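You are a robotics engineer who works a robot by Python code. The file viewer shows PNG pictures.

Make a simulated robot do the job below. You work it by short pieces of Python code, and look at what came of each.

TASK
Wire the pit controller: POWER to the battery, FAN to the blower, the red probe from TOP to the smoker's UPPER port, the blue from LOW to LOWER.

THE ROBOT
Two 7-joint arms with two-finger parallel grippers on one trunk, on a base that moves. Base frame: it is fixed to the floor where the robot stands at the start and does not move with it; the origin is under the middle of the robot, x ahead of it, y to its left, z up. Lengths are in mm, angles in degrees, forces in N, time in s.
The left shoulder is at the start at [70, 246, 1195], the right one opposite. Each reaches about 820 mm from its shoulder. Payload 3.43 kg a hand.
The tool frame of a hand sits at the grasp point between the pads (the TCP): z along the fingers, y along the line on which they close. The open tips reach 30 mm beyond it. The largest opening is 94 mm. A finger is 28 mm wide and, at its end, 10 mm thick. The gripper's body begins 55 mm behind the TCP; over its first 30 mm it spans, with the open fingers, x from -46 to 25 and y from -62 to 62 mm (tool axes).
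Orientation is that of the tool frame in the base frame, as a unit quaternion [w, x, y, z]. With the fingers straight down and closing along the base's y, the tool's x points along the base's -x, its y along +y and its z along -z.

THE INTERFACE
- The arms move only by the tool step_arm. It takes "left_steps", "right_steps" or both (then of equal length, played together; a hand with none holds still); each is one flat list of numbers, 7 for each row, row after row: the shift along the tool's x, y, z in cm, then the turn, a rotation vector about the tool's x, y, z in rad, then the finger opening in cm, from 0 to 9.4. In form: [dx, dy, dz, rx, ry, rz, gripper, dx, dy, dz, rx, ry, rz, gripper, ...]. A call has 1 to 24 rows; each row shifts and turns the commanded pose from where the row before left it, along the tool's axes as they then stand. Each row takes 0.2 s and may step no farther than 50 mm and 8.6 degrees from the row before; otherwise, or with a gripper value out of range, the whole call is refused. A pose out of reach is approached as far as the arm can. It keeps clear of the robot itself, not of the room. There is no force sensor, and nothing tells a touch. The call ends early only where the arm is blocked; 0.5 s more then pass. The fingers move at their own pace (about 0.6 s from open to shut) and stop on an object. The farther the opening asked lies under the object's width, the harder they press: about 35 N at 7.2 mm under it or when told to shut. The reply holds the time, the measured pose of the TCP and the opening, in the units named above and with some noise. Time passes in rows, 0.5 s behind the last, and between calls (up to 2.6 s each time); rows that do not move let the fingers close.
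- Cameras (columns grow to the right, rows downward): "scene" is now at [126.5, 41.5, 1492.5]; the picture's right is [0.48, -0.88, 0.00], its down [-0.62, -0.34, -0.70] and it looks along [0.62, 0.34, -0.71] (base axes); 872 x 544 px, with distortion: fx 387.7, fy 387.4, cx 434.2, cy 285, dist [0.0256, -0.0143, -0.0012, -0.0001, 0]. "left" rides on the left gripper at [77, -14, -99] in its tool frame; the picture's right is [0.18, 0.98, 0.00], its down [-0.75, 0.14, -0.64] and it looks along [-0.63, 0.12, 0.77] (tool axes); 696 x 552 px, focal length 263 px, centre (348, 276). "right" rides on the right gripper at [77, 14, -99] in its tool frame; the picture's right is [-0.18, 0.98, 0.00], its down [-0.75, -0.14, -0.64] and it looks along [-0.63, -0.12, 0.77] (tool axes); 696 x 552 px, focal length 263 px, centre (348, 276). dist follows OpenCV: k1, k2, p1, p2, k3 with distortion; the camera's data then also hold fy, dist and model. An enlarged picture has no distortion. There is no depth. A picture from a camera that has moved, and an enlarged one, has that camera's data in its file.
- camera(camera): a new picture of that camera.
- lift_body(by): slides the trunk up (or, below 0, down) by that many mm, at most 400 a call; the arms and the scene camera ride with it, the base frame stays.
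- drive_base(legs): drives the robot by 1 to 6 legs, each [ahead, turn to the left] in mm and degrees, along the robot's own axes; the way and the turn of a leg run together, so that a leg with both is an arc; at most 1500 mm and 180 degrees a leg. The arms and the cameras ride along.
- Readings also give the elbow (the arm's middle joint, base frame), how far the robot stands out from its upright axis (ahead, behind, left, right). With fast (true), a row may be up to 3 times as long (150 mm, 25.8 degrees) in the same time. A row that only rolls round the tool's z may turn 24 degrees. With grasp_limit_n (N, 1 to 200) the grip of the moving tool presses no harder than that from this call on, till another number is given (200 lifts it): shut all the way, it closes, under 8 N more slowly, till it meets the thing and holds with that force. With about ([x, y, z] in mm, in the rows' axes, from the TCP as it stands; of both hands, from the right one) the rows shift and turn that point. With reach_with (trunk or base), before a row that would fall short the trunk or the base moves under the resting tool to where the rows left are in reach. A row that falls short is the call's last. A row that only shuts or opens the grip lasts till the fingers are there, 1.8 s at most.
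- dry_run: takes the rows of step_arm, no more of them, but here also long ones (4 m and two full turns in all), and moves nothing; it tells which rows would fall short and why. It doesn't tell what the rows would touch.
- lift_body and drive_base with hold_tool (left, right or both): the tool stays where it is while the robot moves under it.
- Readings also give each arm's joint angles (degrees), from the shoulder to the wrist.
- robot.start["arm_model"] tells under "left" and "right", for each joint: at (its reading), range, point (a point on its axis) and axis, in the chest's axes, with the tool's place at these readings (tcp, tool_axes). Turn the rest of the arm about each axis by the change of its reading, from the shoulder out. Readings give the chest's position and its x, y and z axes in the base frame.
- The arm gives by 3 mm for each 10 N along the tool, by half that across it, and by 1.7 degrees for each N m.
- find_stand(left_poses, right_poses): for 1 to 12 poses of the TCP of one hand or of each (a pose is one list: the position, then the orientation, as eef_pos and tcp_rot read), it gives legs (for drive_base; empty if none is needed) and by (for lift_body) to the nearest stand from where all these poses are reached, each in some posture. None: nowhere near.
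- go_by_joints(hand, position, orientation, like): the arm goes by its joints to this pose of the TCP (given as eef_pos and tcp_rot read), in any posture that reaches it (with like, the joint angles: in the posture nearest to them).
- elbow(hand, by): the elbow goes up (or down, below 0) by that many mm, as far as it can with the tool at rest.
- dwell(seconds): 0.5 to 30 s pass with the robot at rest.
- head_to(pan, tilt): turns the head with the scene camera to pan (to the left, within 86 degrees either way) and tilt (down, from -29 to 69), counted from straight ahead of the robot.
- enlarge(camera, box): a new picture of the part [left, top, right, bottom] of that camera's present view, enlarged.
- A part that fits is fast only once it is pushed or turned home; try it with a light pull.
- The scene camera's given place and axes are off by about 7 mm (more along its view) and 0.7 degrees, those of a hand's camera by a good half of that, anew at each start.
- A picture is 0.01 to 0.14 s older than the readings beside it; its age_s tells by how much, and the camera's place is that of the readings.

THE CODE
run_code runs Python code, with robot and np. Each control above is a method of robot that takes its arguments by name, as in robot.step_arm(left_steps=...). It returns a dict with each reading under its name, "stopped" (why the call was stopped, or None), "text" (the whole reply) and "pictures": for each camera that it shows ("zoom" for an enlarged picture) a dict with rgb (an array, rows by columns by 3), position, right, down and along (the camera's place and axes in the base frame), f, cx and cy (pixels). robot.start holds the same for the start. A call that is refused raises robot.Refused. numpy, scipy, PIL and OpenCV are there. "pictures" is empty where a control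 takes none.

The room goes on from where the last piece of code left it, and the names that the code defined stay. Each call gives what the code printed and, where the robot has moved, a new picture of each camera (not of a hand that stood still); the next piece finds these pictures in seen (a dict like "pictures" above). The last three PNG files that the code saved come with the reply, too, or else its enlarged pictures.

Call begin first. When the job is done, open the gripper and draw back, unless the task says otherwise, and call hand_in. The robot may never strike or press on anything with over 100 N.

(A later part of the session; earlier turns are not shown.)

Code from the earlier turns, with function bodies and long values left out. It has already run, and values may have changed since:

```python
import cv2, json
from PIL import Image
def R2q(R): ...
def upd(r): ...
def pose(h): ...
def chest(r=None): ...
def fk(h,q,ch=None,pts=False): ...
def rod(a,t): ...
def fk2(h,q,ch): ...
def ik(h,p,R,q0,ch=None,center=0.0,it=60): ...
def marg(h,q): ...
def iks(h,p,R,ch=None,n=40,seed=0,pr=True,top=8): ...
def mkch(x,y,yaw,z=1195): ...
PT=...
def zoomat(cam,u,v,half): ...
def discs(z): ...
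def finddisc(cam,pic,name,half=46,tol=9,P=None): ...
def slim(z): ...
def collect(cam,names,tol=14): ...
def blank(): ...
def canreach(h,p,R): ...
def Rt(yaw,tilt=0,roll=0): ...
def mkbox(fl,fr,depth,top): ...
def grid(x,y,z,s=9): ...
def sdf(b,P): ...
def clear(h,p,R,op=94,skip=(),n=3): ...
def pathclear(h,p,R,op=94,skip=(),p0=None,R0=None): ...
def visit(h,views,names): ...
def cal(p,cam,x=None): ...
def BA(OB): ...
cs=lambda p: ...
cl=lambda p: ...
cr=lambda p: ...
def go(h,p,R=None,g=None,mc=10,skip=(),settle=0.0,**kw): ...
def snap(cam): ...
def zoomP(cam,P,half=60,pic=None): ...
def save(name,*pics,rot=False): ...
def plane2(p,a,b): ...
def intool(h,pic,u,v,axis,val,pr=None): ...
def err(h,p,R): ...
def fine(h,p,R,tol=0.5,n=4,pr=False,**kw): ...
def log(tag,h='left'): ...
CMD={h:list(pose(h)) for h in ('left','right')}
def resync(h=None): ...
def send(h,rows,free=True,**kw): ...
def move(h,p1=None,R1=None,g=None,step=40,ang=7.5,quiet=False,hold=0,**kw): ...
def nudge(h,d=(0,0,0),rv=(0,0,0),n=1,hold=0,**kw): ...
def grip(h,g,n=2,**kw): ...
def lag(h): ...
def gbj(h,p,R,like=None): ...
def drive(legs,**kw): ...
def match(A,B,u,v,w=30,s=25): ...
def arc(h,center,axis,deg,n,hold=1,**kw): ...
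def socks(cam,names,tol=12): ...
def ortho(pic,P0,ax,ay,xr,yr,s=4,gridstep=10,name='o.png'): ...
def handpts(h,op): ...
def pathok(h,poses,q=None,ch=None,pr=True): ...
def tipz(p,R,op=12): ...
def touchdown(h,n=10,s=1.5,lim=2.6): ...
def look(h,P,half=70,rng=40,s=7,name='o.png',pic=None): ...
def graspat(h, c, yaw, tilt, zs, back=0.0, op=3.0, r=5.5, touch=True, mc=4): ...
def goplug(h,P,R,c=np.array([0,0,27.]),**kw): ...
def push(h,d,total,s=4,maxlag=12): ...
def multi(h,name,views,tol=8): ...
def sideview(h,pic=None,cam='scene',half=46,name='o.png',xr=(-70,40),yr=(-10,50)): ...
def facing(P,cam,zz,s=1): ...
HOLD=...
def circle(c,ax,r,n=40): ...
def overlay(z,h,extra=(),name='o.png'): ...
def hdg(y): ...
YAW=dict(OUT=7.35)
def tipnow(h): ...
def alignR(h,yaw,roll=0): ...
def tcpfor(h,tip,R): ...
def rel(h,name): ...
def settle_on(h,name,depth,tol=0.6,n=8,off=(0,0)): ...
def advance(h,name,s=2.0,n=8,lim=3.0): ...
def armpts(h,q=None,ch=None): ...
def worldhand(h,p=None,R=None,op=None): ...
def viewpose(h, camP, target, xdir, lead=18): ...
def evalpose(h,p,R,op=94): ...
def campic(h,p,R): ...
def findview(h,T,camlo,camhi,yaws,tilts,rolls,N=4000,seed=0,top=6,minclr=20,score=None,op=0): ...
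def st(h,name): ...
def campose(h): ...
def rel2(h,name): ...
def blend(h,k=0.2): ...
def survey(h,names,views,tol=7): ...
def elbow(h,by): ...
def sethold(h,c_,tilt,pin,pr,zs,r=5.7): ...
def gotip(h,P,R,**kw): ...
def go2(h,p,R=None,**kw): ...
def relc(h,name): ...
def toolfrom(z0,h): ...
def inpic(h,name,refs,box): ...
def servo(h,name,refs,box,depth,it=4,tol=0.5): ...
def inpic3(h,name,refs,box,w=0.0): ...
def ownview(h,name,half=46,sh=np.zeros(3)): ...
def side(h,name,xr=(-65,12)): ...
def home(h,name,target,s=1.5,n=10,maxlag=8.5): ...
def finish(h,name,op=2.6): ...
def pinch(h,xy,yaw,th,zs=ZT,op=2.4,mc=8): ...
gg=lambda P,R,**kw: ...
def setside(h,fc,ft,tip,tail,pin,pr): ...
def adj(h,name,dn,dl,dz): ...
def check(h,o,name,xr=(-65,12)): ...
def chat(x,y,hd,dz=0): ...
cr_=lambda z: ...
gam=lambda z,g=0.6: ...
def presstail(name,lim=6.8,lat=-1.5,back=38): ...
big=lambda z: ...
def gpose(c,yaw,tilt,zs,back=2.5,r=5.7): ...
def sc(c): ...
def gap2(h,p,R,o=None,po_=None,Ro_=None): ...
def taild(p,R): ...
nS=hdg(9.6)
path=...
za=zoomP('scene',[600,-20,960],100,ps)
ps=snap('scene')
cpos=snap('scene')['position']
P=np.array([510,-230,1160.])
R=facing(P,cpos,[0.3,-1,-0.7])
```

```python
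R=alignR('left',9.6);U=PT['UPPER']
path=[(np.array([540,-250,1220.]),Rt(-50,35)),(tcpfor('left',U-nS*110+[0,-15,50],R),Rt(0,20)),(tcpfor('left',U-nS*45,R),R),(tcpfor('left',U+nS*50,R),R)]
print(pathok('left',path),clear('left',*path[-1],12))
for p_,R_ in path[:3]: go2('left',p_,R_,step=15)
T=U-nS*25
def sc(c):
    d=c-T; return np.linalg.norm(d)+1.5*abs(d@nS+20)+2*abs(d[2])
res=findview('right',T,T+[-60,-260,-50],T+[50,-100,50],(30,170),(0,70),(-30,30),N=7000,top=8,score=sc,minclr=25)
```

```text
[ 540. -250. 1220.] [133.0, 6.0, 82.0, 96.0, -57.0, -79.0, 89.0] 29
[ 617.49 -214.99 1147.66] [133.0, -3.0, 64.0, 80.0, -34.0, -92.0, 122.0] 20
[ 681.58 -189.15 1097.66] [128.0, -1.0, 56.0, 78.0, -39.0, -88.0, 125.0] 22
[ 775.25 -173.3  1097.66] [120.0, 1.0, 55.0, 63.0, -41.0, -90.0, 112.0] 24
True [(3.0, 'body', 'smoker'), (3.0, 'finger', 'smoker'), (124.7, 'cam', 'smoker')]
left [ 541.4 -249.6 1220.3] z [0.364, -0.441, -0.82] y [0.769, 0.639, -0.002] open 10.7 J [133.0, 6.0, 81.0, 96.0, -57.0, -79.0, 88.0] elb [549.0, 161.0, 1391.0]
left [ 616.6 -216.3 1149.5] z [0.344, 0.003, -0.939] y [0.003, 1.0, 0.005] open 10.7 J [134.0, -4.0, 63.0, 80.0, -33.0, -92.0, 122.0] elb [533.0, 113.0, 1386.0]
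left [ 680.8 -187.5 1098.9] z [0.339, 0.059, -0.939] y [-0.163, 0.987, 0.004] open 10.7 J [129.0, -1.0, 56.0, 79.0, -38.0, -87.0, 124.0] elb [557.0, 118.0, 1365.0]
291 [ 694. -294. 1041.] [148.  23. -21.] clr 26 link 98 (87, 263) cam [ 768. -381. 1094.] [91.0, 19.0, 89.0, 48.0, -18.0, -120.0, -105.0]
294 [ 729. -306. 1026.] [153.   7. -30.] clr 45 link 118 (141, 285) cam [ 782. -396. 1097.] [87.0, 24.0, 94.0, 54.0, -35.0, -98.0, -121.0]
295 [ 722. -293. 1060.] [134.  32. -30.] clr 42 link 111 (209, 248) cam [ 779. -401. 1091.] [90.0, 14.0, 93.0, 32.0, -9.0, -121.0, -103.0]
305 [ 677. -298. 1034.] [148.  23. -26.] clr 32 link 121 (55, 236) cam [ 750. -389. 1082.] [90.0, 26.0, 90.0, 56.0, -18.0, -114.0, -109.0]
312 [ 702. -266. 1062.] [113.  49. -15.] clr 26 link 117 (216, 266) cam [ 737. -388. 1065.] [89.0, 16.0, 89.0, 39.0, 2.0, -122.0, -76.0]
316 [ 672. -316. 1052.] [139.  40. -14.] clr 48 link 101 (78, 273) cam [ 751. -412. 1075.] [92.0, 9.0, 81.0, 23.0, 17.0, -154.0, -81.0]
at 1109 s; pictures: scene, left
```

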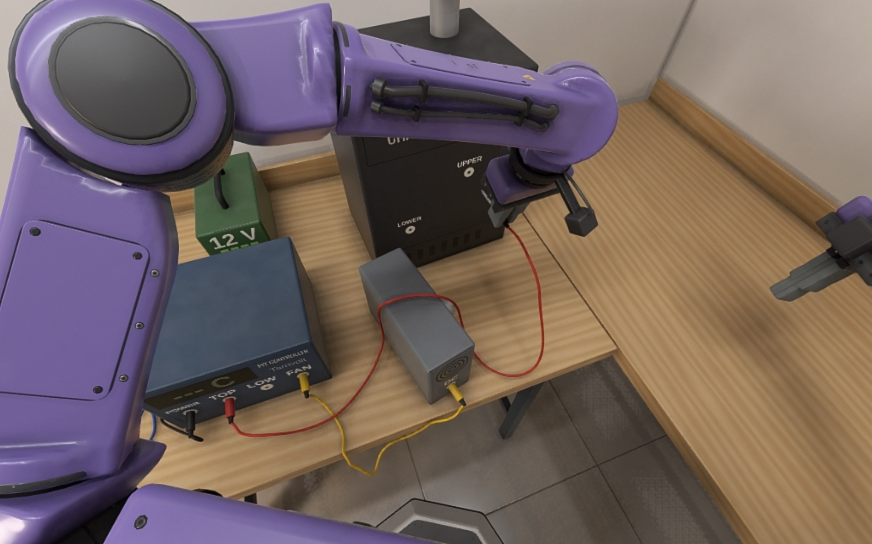

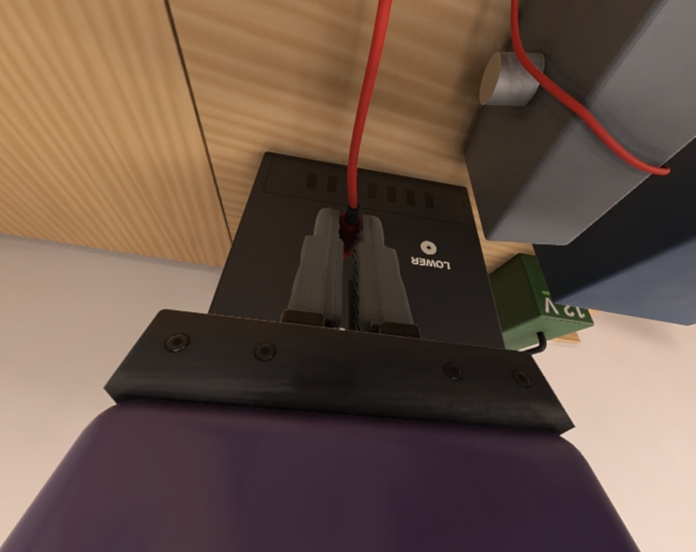

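```python
po,Ro=np.array([722,-296,1055.]),Rt(134,32,-28)
print(gap2('right',po,Ro),gap2('right',po,Ro,po_=tcpfor('left',U+nS*50,R),Ro_=R),clear('right',po,Ro,0))
go2('right',[640,-400,1070],Rt(120,28,-15),step=30)
go2('right',po,Ro,step=15,settle=0.5)
gotip('left',U-nS*18,R,step=10,settle=0.8)
def sideL(o,name,xr=(-110,15),s=7,half=75):
    n=hdg(YAW[name]);z=zoomP(o,PT[name]+n*(xr[0]+xr[1])/2,half)
    return ortho(gam2(z),PT[name],n,np.array([0,0,-1.]),xr,(-25,25),s=s,name=None)
def gam2(z,g=0.6):
    q=dict(z);q['rgb']=np.clip(255*(z['rgb']/255.)**g,0,255).astype(np.uint8);return q
def topL(cam,name,xr=(-60,15),s=7,half=46):
    n=hdg(YAW[name]);l=np.array([-n[1],n[0],0]);z=zoomP(cam,PT[name]-n*15,half)
    d=(PT[name]-z['position'])@np.column_stack([n,l,[0,0,1]]);print('top view: per mm up: fwd',round(-d[0]/d[2],2),'left',round(-d[1]/d[2],2))
    return ortho(gam2(z),PT[name],n,-l,xr,(-25,25),s=s,name=None)
print(relc('left','UPPER'),rel('left','UPPER'),rel2('left','UPPER'))
a=sideL('right','UPPER');b=topL('scene','UPPER',xr=(-110,15))
Image.fromarray(np.vstack([a,b])).save('o.png')
```

```text
53.2783224914746 41.35034384429253 [(49.4, 'body', 'smoker'), (77.5, 'finger', 'smoker'), (130.6, 'cam', 'smoker')]
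right [ 636.7 -401.8 1073.3] z [-0.041, 0.521, -0.853] y [-0.84, -0.48, -0.252] open 0.0 J [96.0, 39.0, 87.0, 59.0, -15.0, -118.0, -85.0] elb [314.0, -453.0, 1219.0]
right [ 723.1 -296.3 1052.9] z [-0.081, 0.659, -0.748] y [-0.638, -0.611, -0.469] open 0.0 J [90.0, 11.0, 90.0, 27.0, -7.0, -124.0, -103.0] elb [413.0, -348.0, 1196.0]
left [ 707.5 -185.  1095.6] z [0.339, 0.059, -0.939] y [-0.163, 0.987, 0.004] open 10.7 J [126.0, -0.0, 55.0, 75.0, -39.0, -88.0, 121.0] elb [567.0, 120.0, 1352.0]
[-18.1   -0.1   -0.38] [-18.69  -0.46  -1.88] [-19.45   0.    -1.42]
top view: per mm up: fwd 1.09 left -0.61
at 1115 s; pictures: scene, right, left, o.png
```

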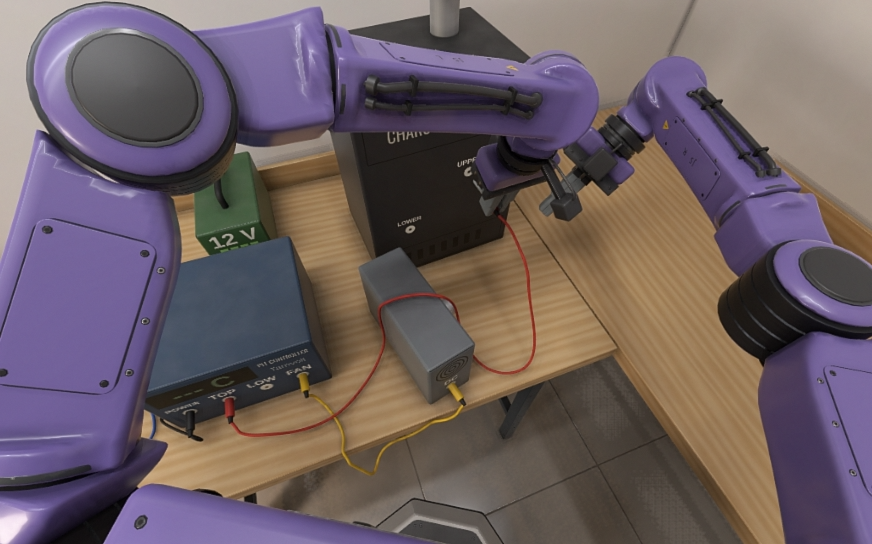

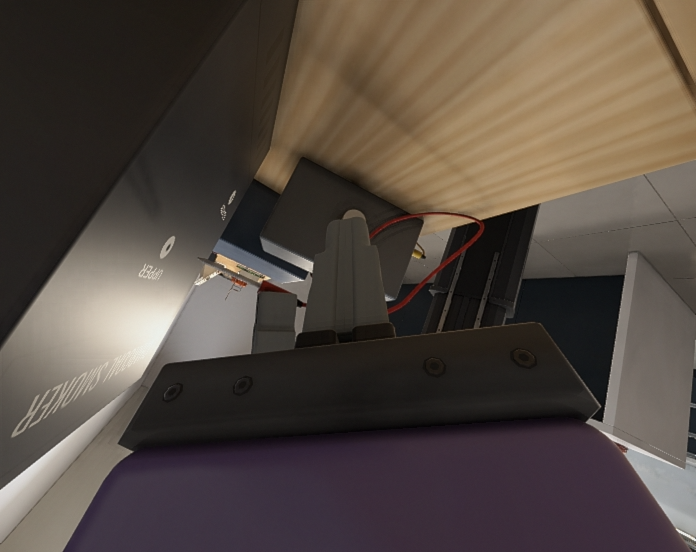

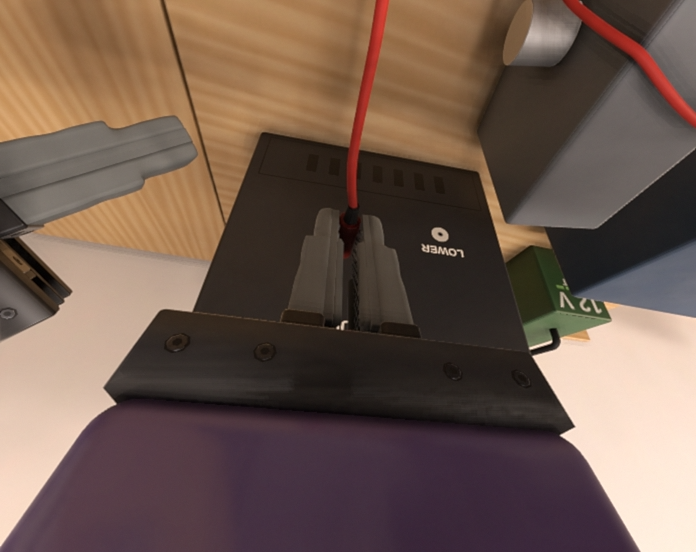

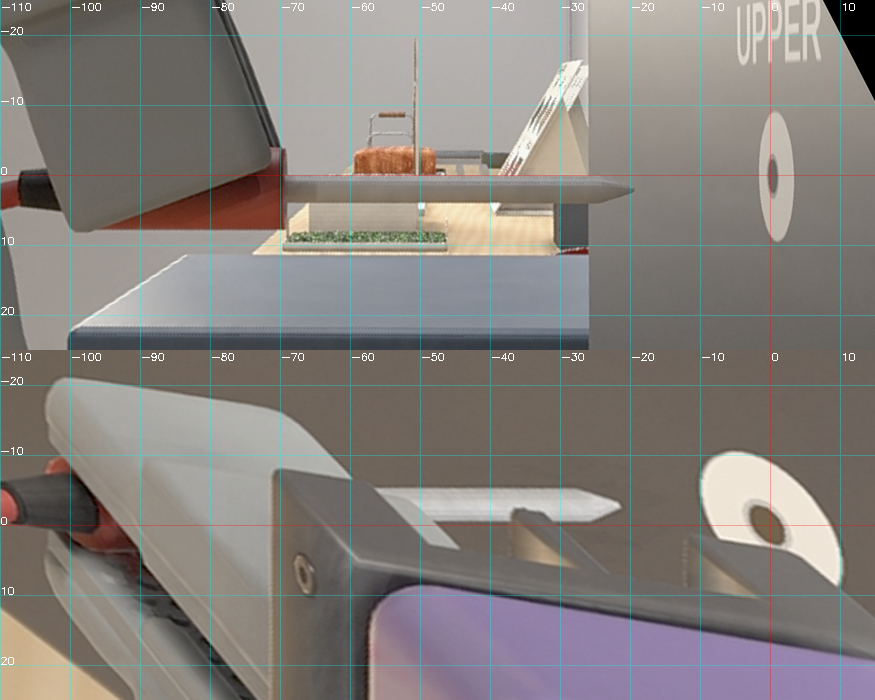

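```python
adj('left','UPPER',16,-1.4,2.1)
print(relc('left','UPPER'),rel('left','UPPER'),rel2('left','UPPER'))
def chk(o,name,top='scene',xr=(-60,15)):
    a=sideL(o,name,xr=xr,s=11,half=46);b=topL(top,name,xr=xr,s=11)
    Image.fromarray(np.vstack([a[110:440],b[110:440]])).save('o.png')
chk('right','UPPER')
```

```text
[-2.1  -1.5   1.72] [-0.71 -1.47  2.92] [-2.7  -1.15  0.78]
top view: per mm up: fwd 1.09 left -0.61
at 1117 s; pictures: scene, left, o.png
```

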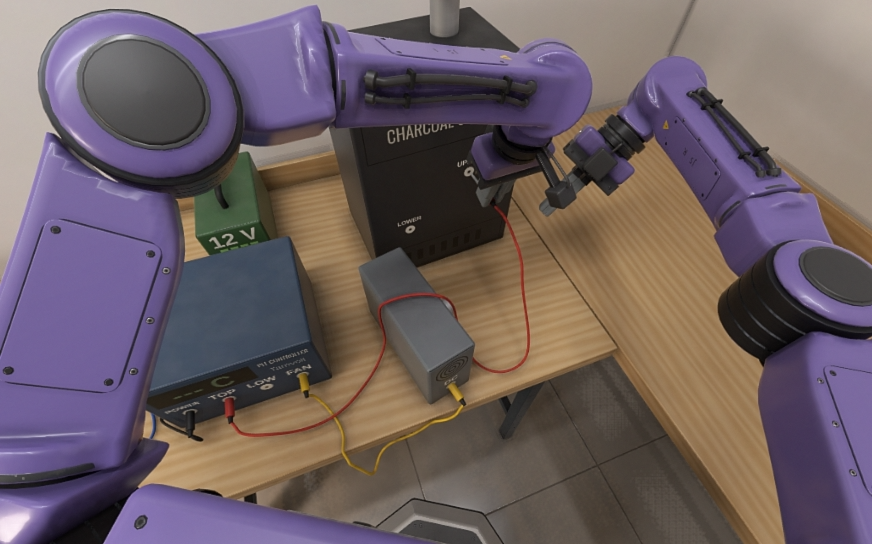

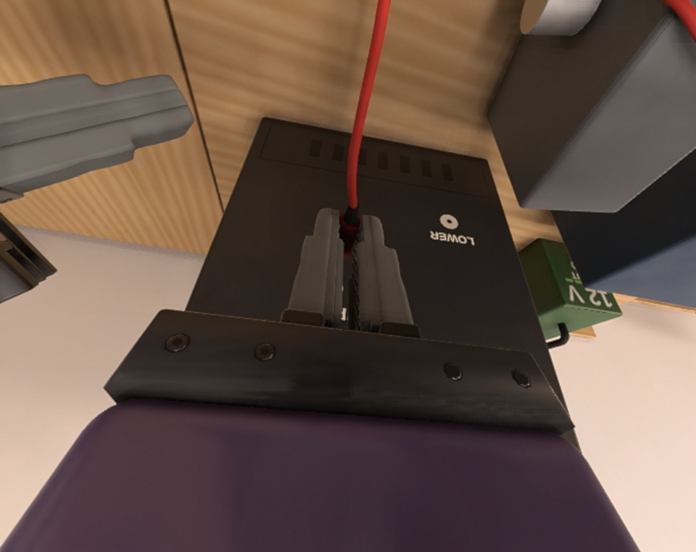

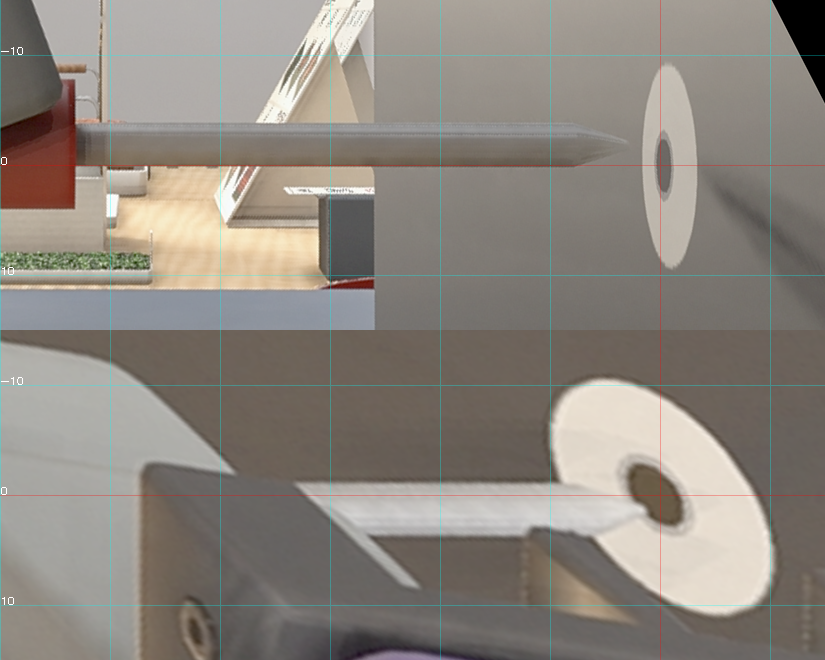

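```python
adj('left','UPPER',0.5,0,-1.7);upd(robot.dwell(seconds=0.8))
print(relc('left','UPPER'),rel('left','UPPER'),rel2('left','UPPER'))
chk('right','UPPER')
```

```text
[-1.6  -1.5   0.02] [-1.71 -2.01  0.32] [-2.19 -3.26  0.03]
top view: per mm up: fwd 1.09 left -0.61
at 1119 s; pictures: scene, o.png
```

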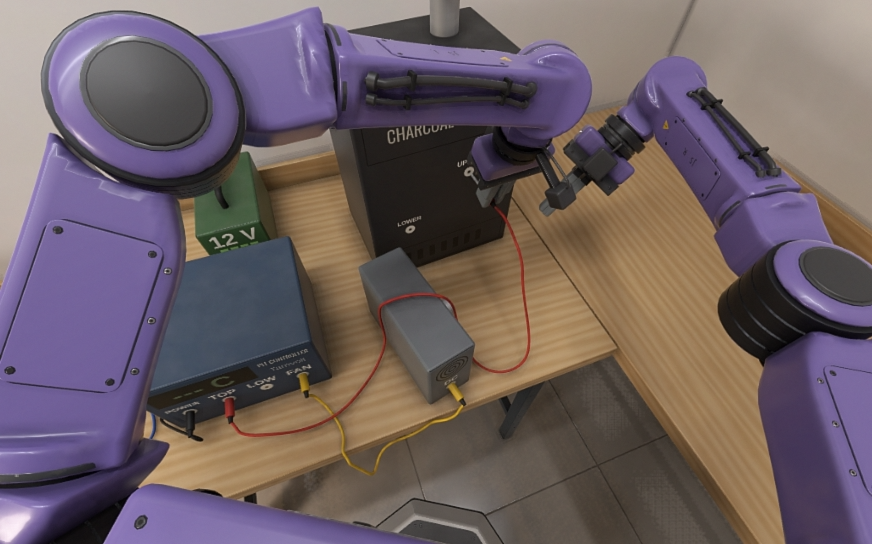

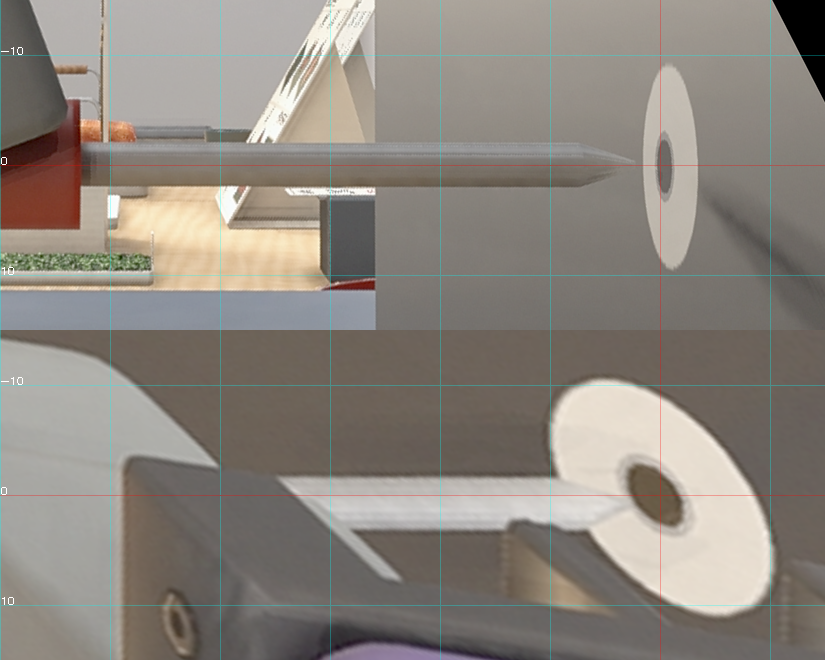

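```python
adj('left','UPPER',1.0,0.5,-0.1)
def feed(h,name,total,s=3,maxlag=5):
    nn=hdg(YAW[name]);done=0
    while done<total:
        nudge(h,nn*s,n=2,hold=1,free=False);done+=s;st(h,name)
        if (CMD[h][0]-pose(h)[0])@nn>maxlag: print('lag limit');break
feed('left','UPPER',15)
chk('right','UPPER')
```

```text
rel [ 2.29 -0.56  0.22] lag [ 0.16 -0.62 -0.15] rot [-0.18  0.08  0.19] 10.7
rel [ 5.2  -1.35  0.02] lag [0.26 0.18 0.05] rot [-0.18  0.08  0.19] 10.7
rel [ 7.5  -0.93 -0.68] lag [ 0.95 -0.24  0.75] rot [-0.18  0.08  0.19] 10.7
rel [11.04 -1.23 -0.33] lag [0.35 0.06 0.25] rot [-0.17 -0.03  0.19] 10.7
rel [13.9  -1.71  0.47] lag [ 0.49  0.54 -0.55] rot [-0.17 -0.03  0.19] 10.7
top view: per mm up: fwd 1.09 left -0.61
at 1124 s; pictures: scene, left, o.png
```

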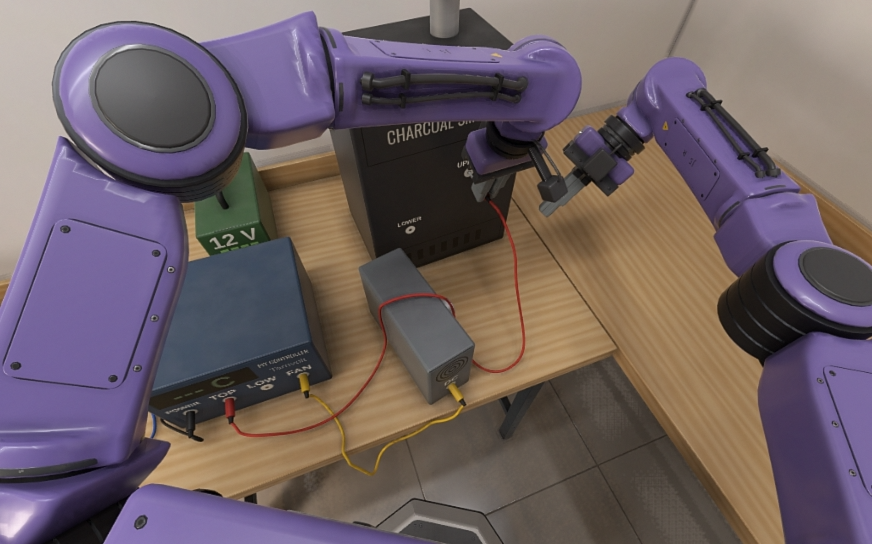

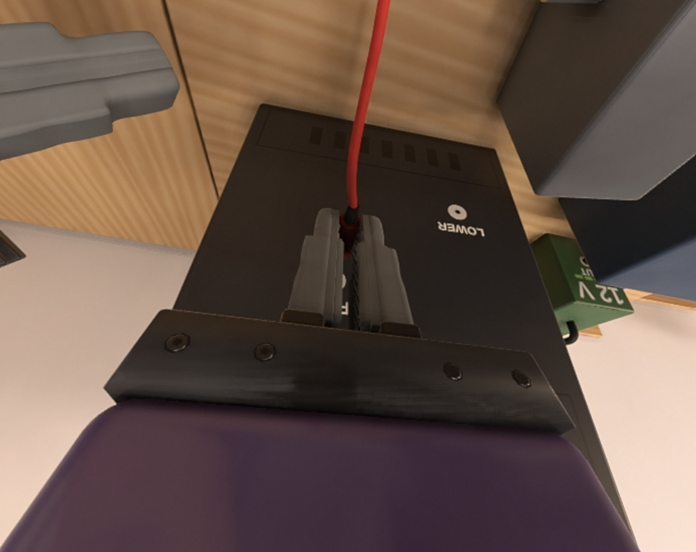

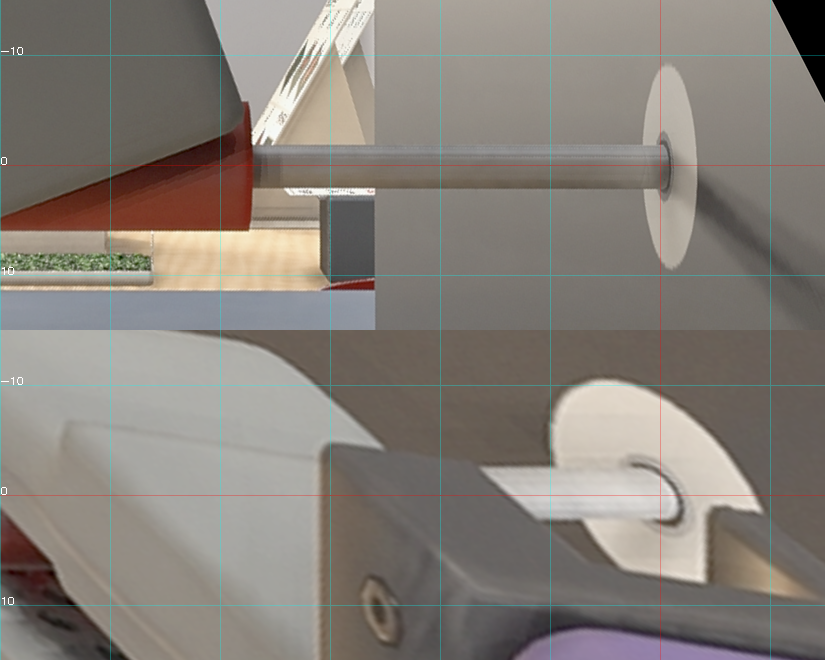

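```python
feed('left','UPPER',28,s=4)
chk('right','UPPER')
z=zoomP('right',U-nS*20+[0,0,50],130);save('s.png',gam(z))
```

```text
rel [18.6  -0.07 -1.18] lag [-0.15 -1.11  1.25] rot [-0.18  0.08  0.19] 10.7
rel [20.45 -0.95  0.28] lag [ 1.88 -0.16 -0.55] rot [-0.03 -0.16  0.11] 10.7
rel [24.97 -1.21  0.38] lag [ 1.36  0.09 -0.65] rot [-0.03 -0.16  0.11] 10.7
rel [27.94 -0.7   0.03] lag [ 2.34 -0.41 -0.45] rot [-0.02 -0.27  0.1 ] 10.7
rel [28.49 -1.77 -0.02] lag [ 5.73  0.81 -0.55] rot [ 0.01 -0.38 -0.01] 10.7
lag limit
top view: per mm up: fwd 1.09 left -0.61
at 1128 s; pictures: scene, left, o.png, s.png
```

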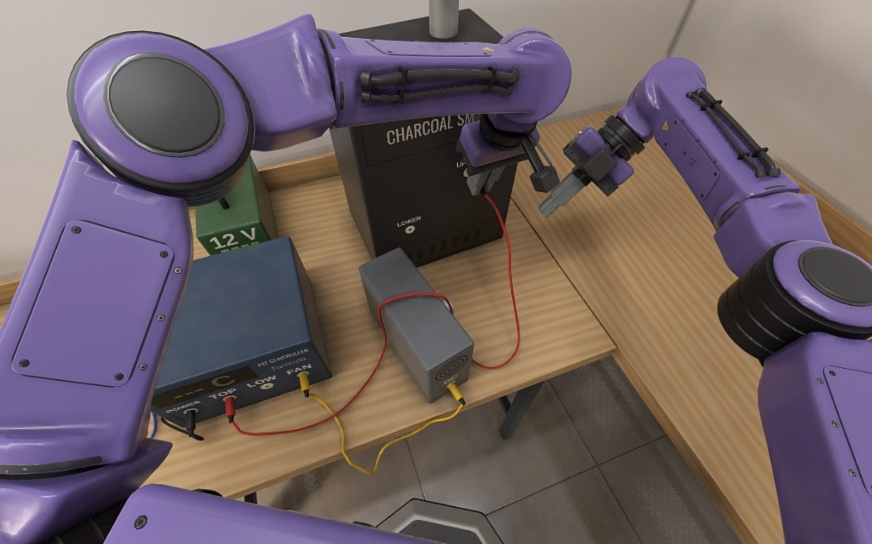

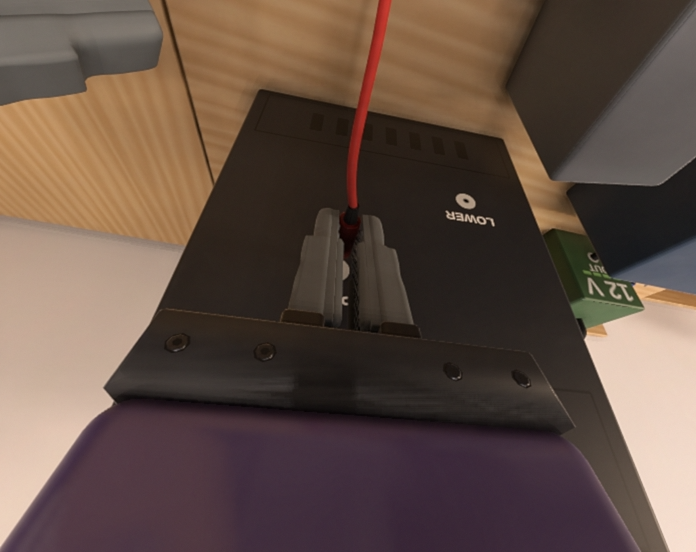

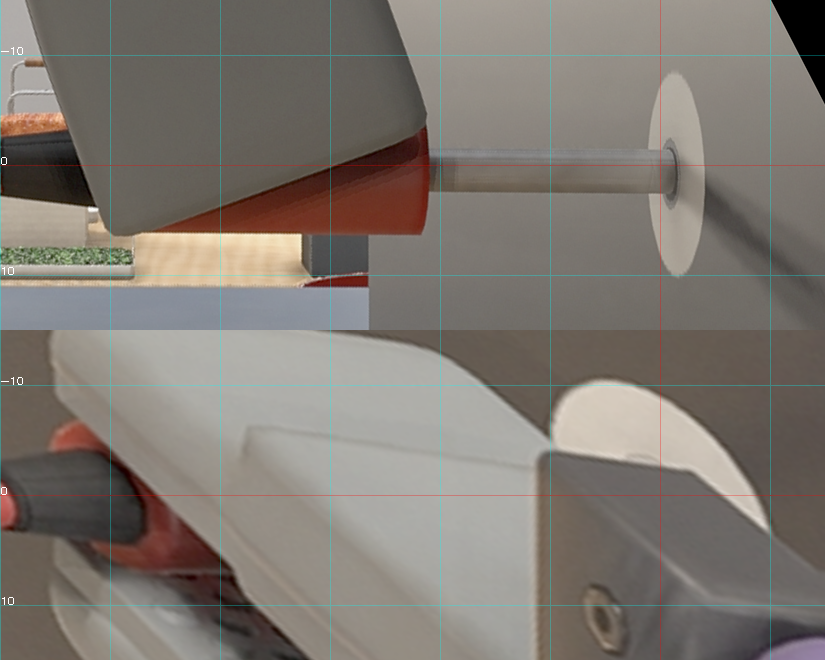

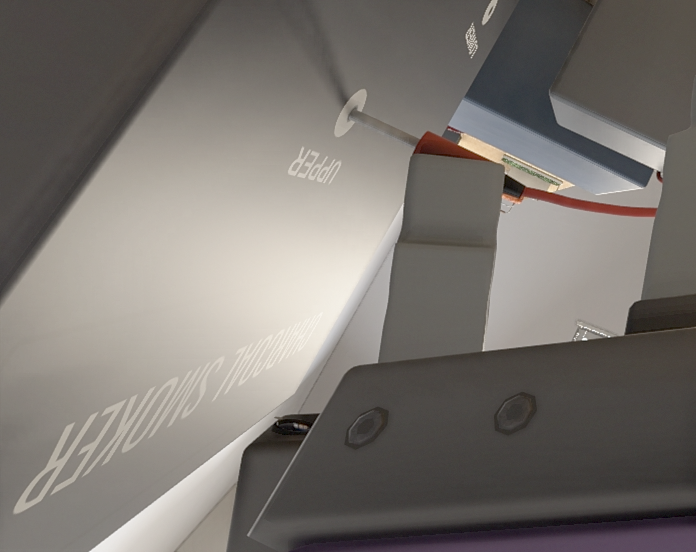

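```python
zs0=zoomP('scene',PT['LOWER'],46)
for i in range(8):
    nudge('left',nS*1.5,hold=2,free=False);st('left','UPPER')
    if (CMD['left'][0]-pose('left')[0])@nS>9: break
chk('right','UPPER')
zs1=zoomP('scene',PT['LOWER'],46);save('s.png',zs0,zs1)
```

```text
rel [28.94 -1.84  0.13] lag [ 6.84  0.88 -0.55] rot [ 0.   -0.27 -0.01] 10.7
rel [29.73 -0.75 -0.01] lag [ 7.38  0.02 -0.85] rot [-0.06 -0.61 -0.15] 10.7
rel [30.37 -2.21 -1.02] lag [ 8.13  1.57 -0.15] rot [-0.15 -0.87 -0.16] 10.7
rel [30.8  -1.76 -0.88] lag [ 9.14  1.05 -0.45] rot [-0.03 -0.97 -0.14] 10.7
top view: per mm up: fwd 1.1 left -0.61
at 1131 s; pictures: scene, o.png, s.png
```

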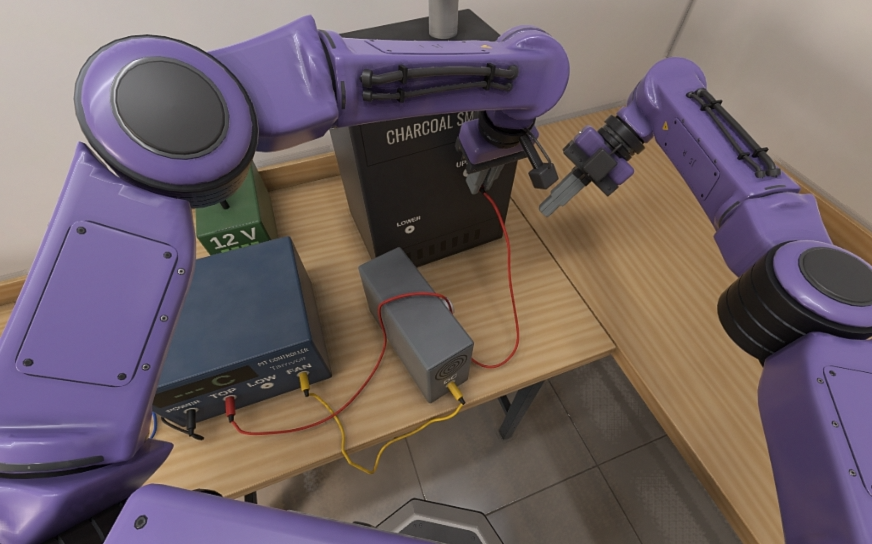

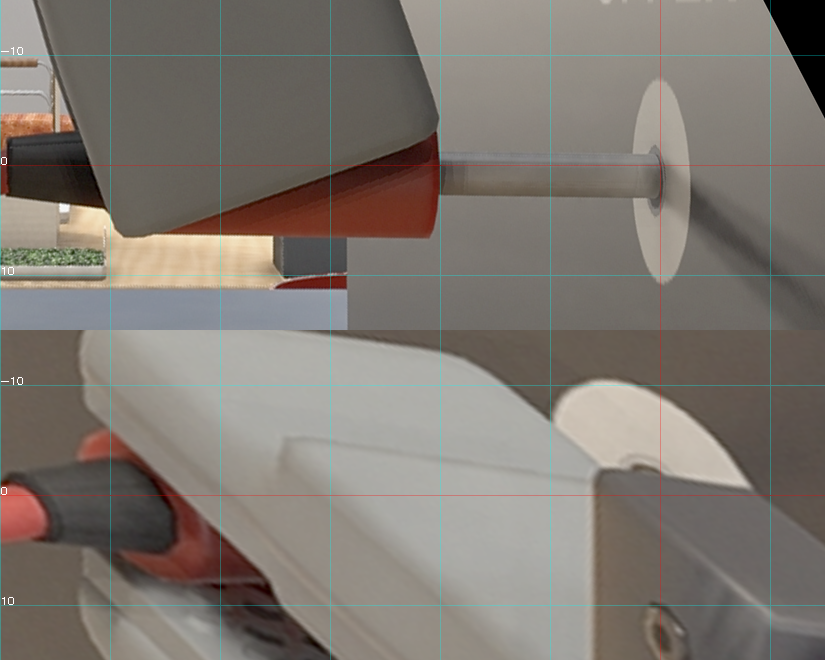

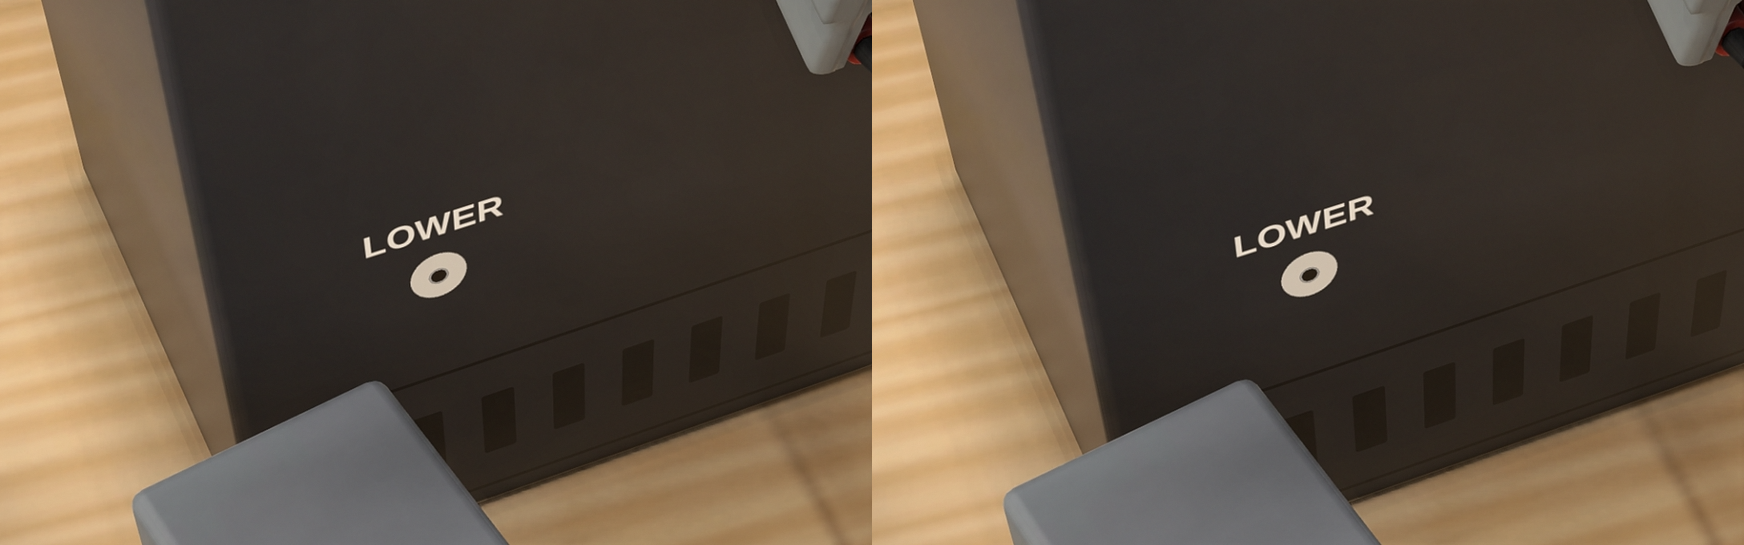

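```python
def pitchabout(h,name,deg,P=None):
    nn=hdg(YAW[name]);ll=np.array([-nn[1],nn[0],0]);p,Rc=CMD[h]
    arc(h,p+Rc@[-5,0,30] if P is None else P,ll,deg,1,hold=1,free=False)
pitchabout('left','UPPER',-0.8)
adj('left','UPPER',0,-0.6,0.3);st('left','UPPER')
print(np.degrees(np.arcsin((pose('left')[1]@HOLD['left']['ax'])[2])))
for i in range(6):
    nudge('left',nS*1.0,hold=2,free=False);st('left','UPPER')
    if (CMD['left'][0]-pose('left')[0])@nS>10.8: break
chk('right','UPPER')
```

```text
rel [36.46 -1.44 -0.13] lag [3.57 0.31 0.14] rot [-0.07 -0.83 -0.28] 10.7
0.023780300433971523
rel [36.88 -1.69  0.01] lag [ 4.1   0.49 -0.16] rot [ 0.06 -0.93 -0.26] 10.7
rel [38.05 -1.75  0.08] lag [ 3.98  0.48 -0.06] rot [-0.09 -0.83 -0.17] 10.7
rel [38.27 -1.68 -0.02] lag [4.76 0.41 0.04] rot [-0.09 -0.83 -0.17] 10.7
rel [38.88 -1.31 -1.43] lag [5.04 0.33 1.14] rot [-0.03 -1.05 -0.4 ] 10.7
rel [39.29 -1.35 -1.44] lag [5.63 0.3  1.14] rot [-0.16 -1.08 -0.3 ] 10.7
rel [40.03 -0.34 -0.44] lag [ 6.   -1.01  0.44] rot [ 0.03 -0.82 -0.15] 10.7
top view: per mm up: fwd 1.09 left -0.61
at 1137 s; pictures: scene, left, o.png
```

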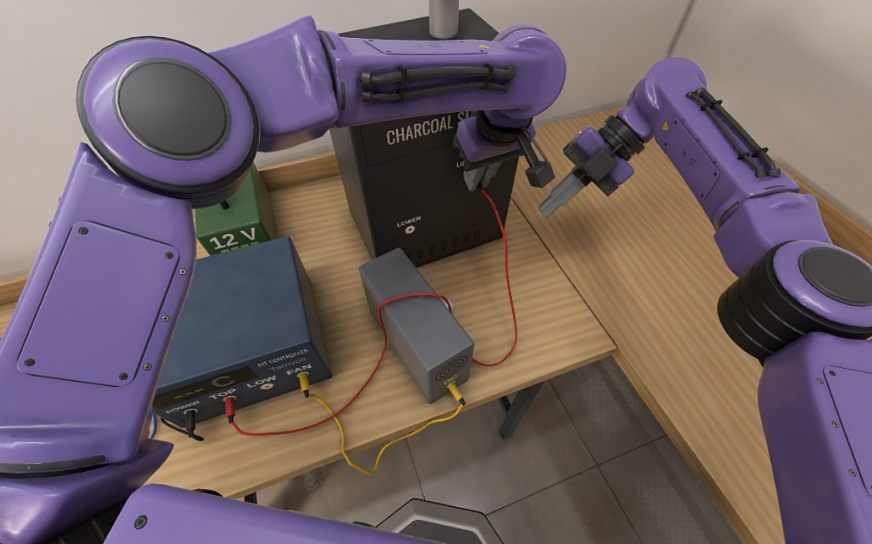

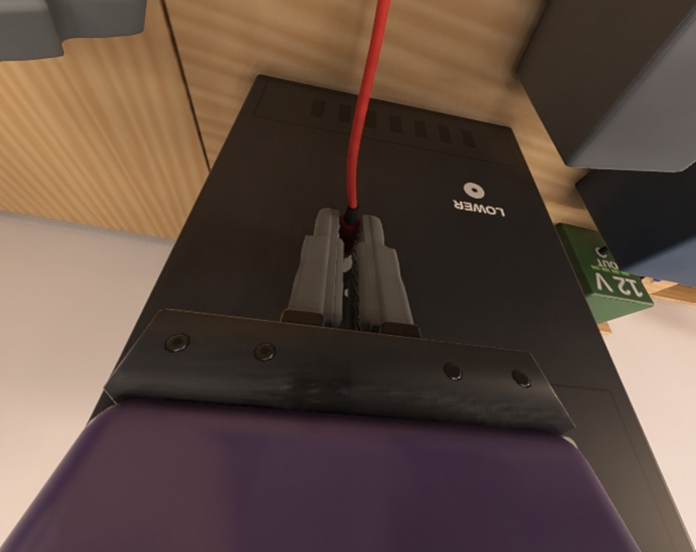

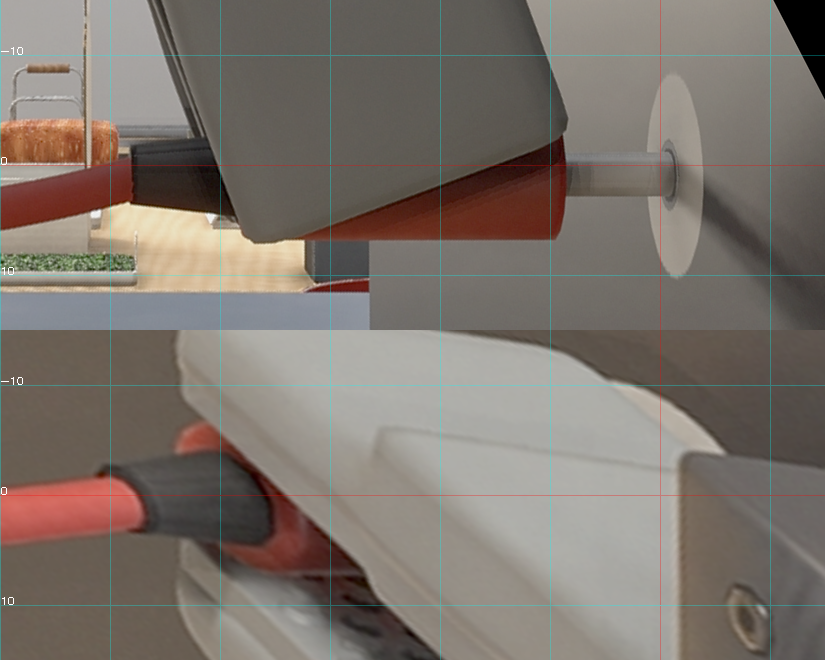

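```python
def pitchnow(h): return np.degrees(np.arcsin((pose(h)[1]@HOLD[h]['ax'])[2]))
def home2(h,name,target,n=14,maxlag=10,s=1.5):
    nn=hdg(YAW[name]);last=rel(h,name)[0];still=0
    for i in range(n):
        nudge(h,nn*s,hold=2,free=False);pt=pitchnow(h)
        if abs(pt)>0.25: pitchabout(h,name,pt*0.8)
        st(h,name);d=rel(h,name)[0];lg=(CMD[h][0]-pose(h)[0])@nn
        still=still+1 if abs(d-last)<0.3 else 0;last=d
        if (still>=2 and d>target-2.5 and lg>6) or lg>maxlag:break
home2('left','UPPER',50.5)
chk('right','UPPER')
```

```text
rel [41.54 -1.09 -0.74] lag [5.88 0.17 0.44] rot [ 0.11 -1.04 -0.49] 10.7
rel [44.2  -0.7   0.36] lag [ 4.83 -0.51 -0.36] rot [ 0.05 -0.82 -0.26] 10.7
rel [46.35 -2.52 -0.24] lag [4.18 1.17 0.24] rot [ 0.03 -0.82 -0.15] 10.7
rel [46.9  -1.32  0.22] lag [ 5.18  0.04 -0.06] rot [-0.1  -0.72 -0.17] 10.7
rel [48.34 -1.64 -0.96] lag [5.25 0.59 1.14] rot [-0.19 -0.72 -0.3 ] 10.7
rel [49.72 -0.88  0.02] lag [ 5.37 -0.4   0.14] rot [-0.1  -0.72 -0.17] 10.7
rel [52.01 -1.37 -0.12] lag [4.52 0.1  0.14] rot [-0.09 -0.83 -0.17] 10.7
rel [52.11 -1.39 -0.12] lag [5.92 0.12 0.14] rot [-0.09 -0.83 -0.17] 10.7
rel [52.1  -1.1  -0.33] lag [7.32 0.13 0.04] rot [-0.27 -1.09 -0.32] 10.7
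top view: per mm up: fwd 1.1 left -0.61
at 1144 s; pictures: scene, left, o.png
```

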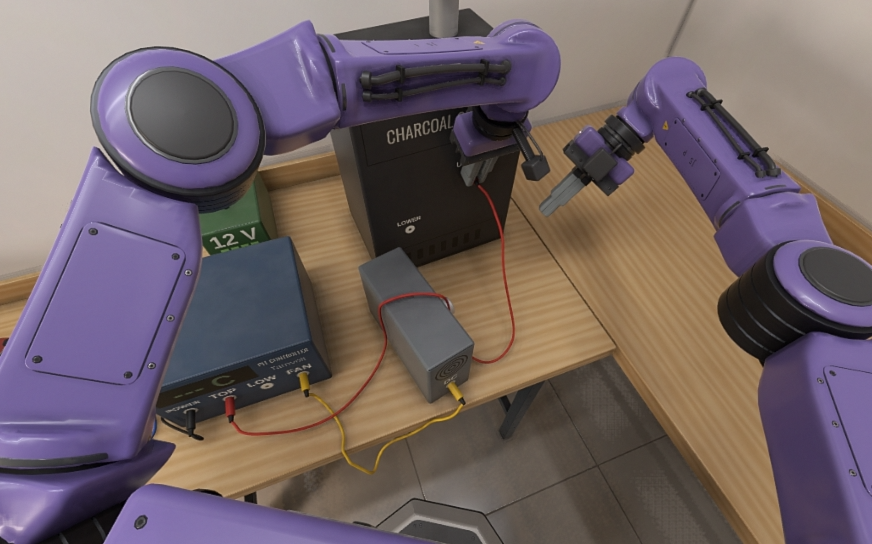

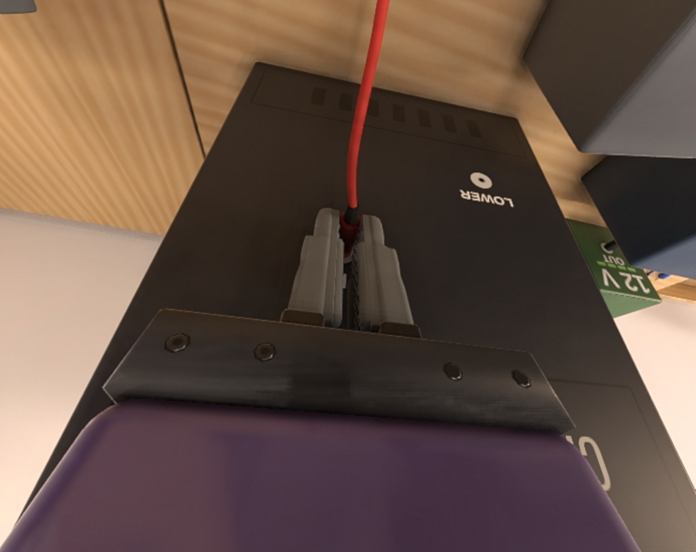

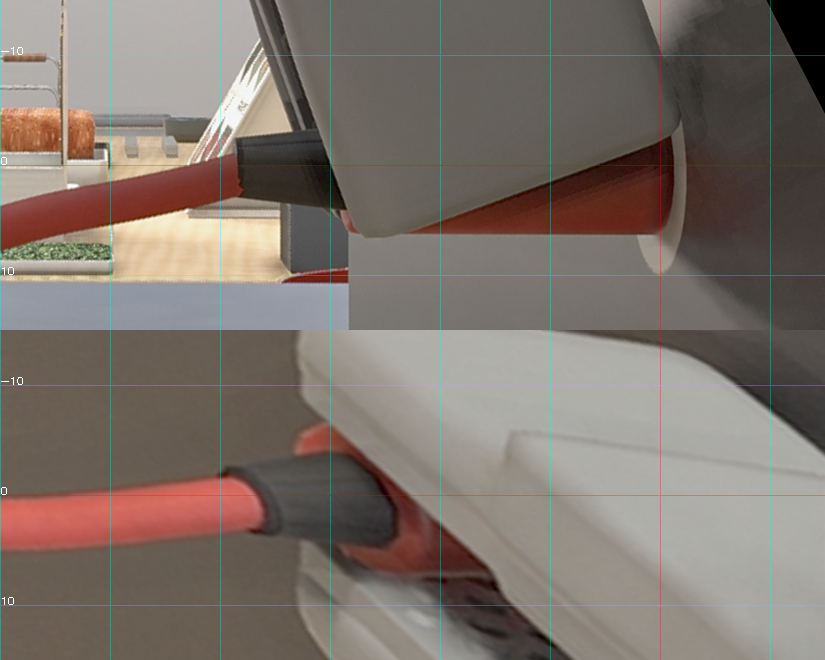

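```python
finish('left','UPPER')
z=zoomP('right',U-nS*12,46);save('s.png',dict(rgb=cv2.resize(gam(z,0.7)['rgb'][100:450,130:560],None,fx=2,fy=2,interpolation=cv2.INTER_CUBIC)))
```

```text
rel [51.99 -1.26 -0.08] lag [-1.12 -0.03  0.54] rot [-0.12 -0.49 -0.16] 10.7
rel [52.06 -1.24 -0.18] lag [6.1  0.12 0.04] rot [-0.06 -0.94 -0.28] 10.7
rel [52.02 -1.21 -0.24] lag [1.18 0.   0.24] rot [ 0.05 -0.82 -0.26] 10.7
opening 25.8
at 1151 s; pictures: scene, left, s.png
```

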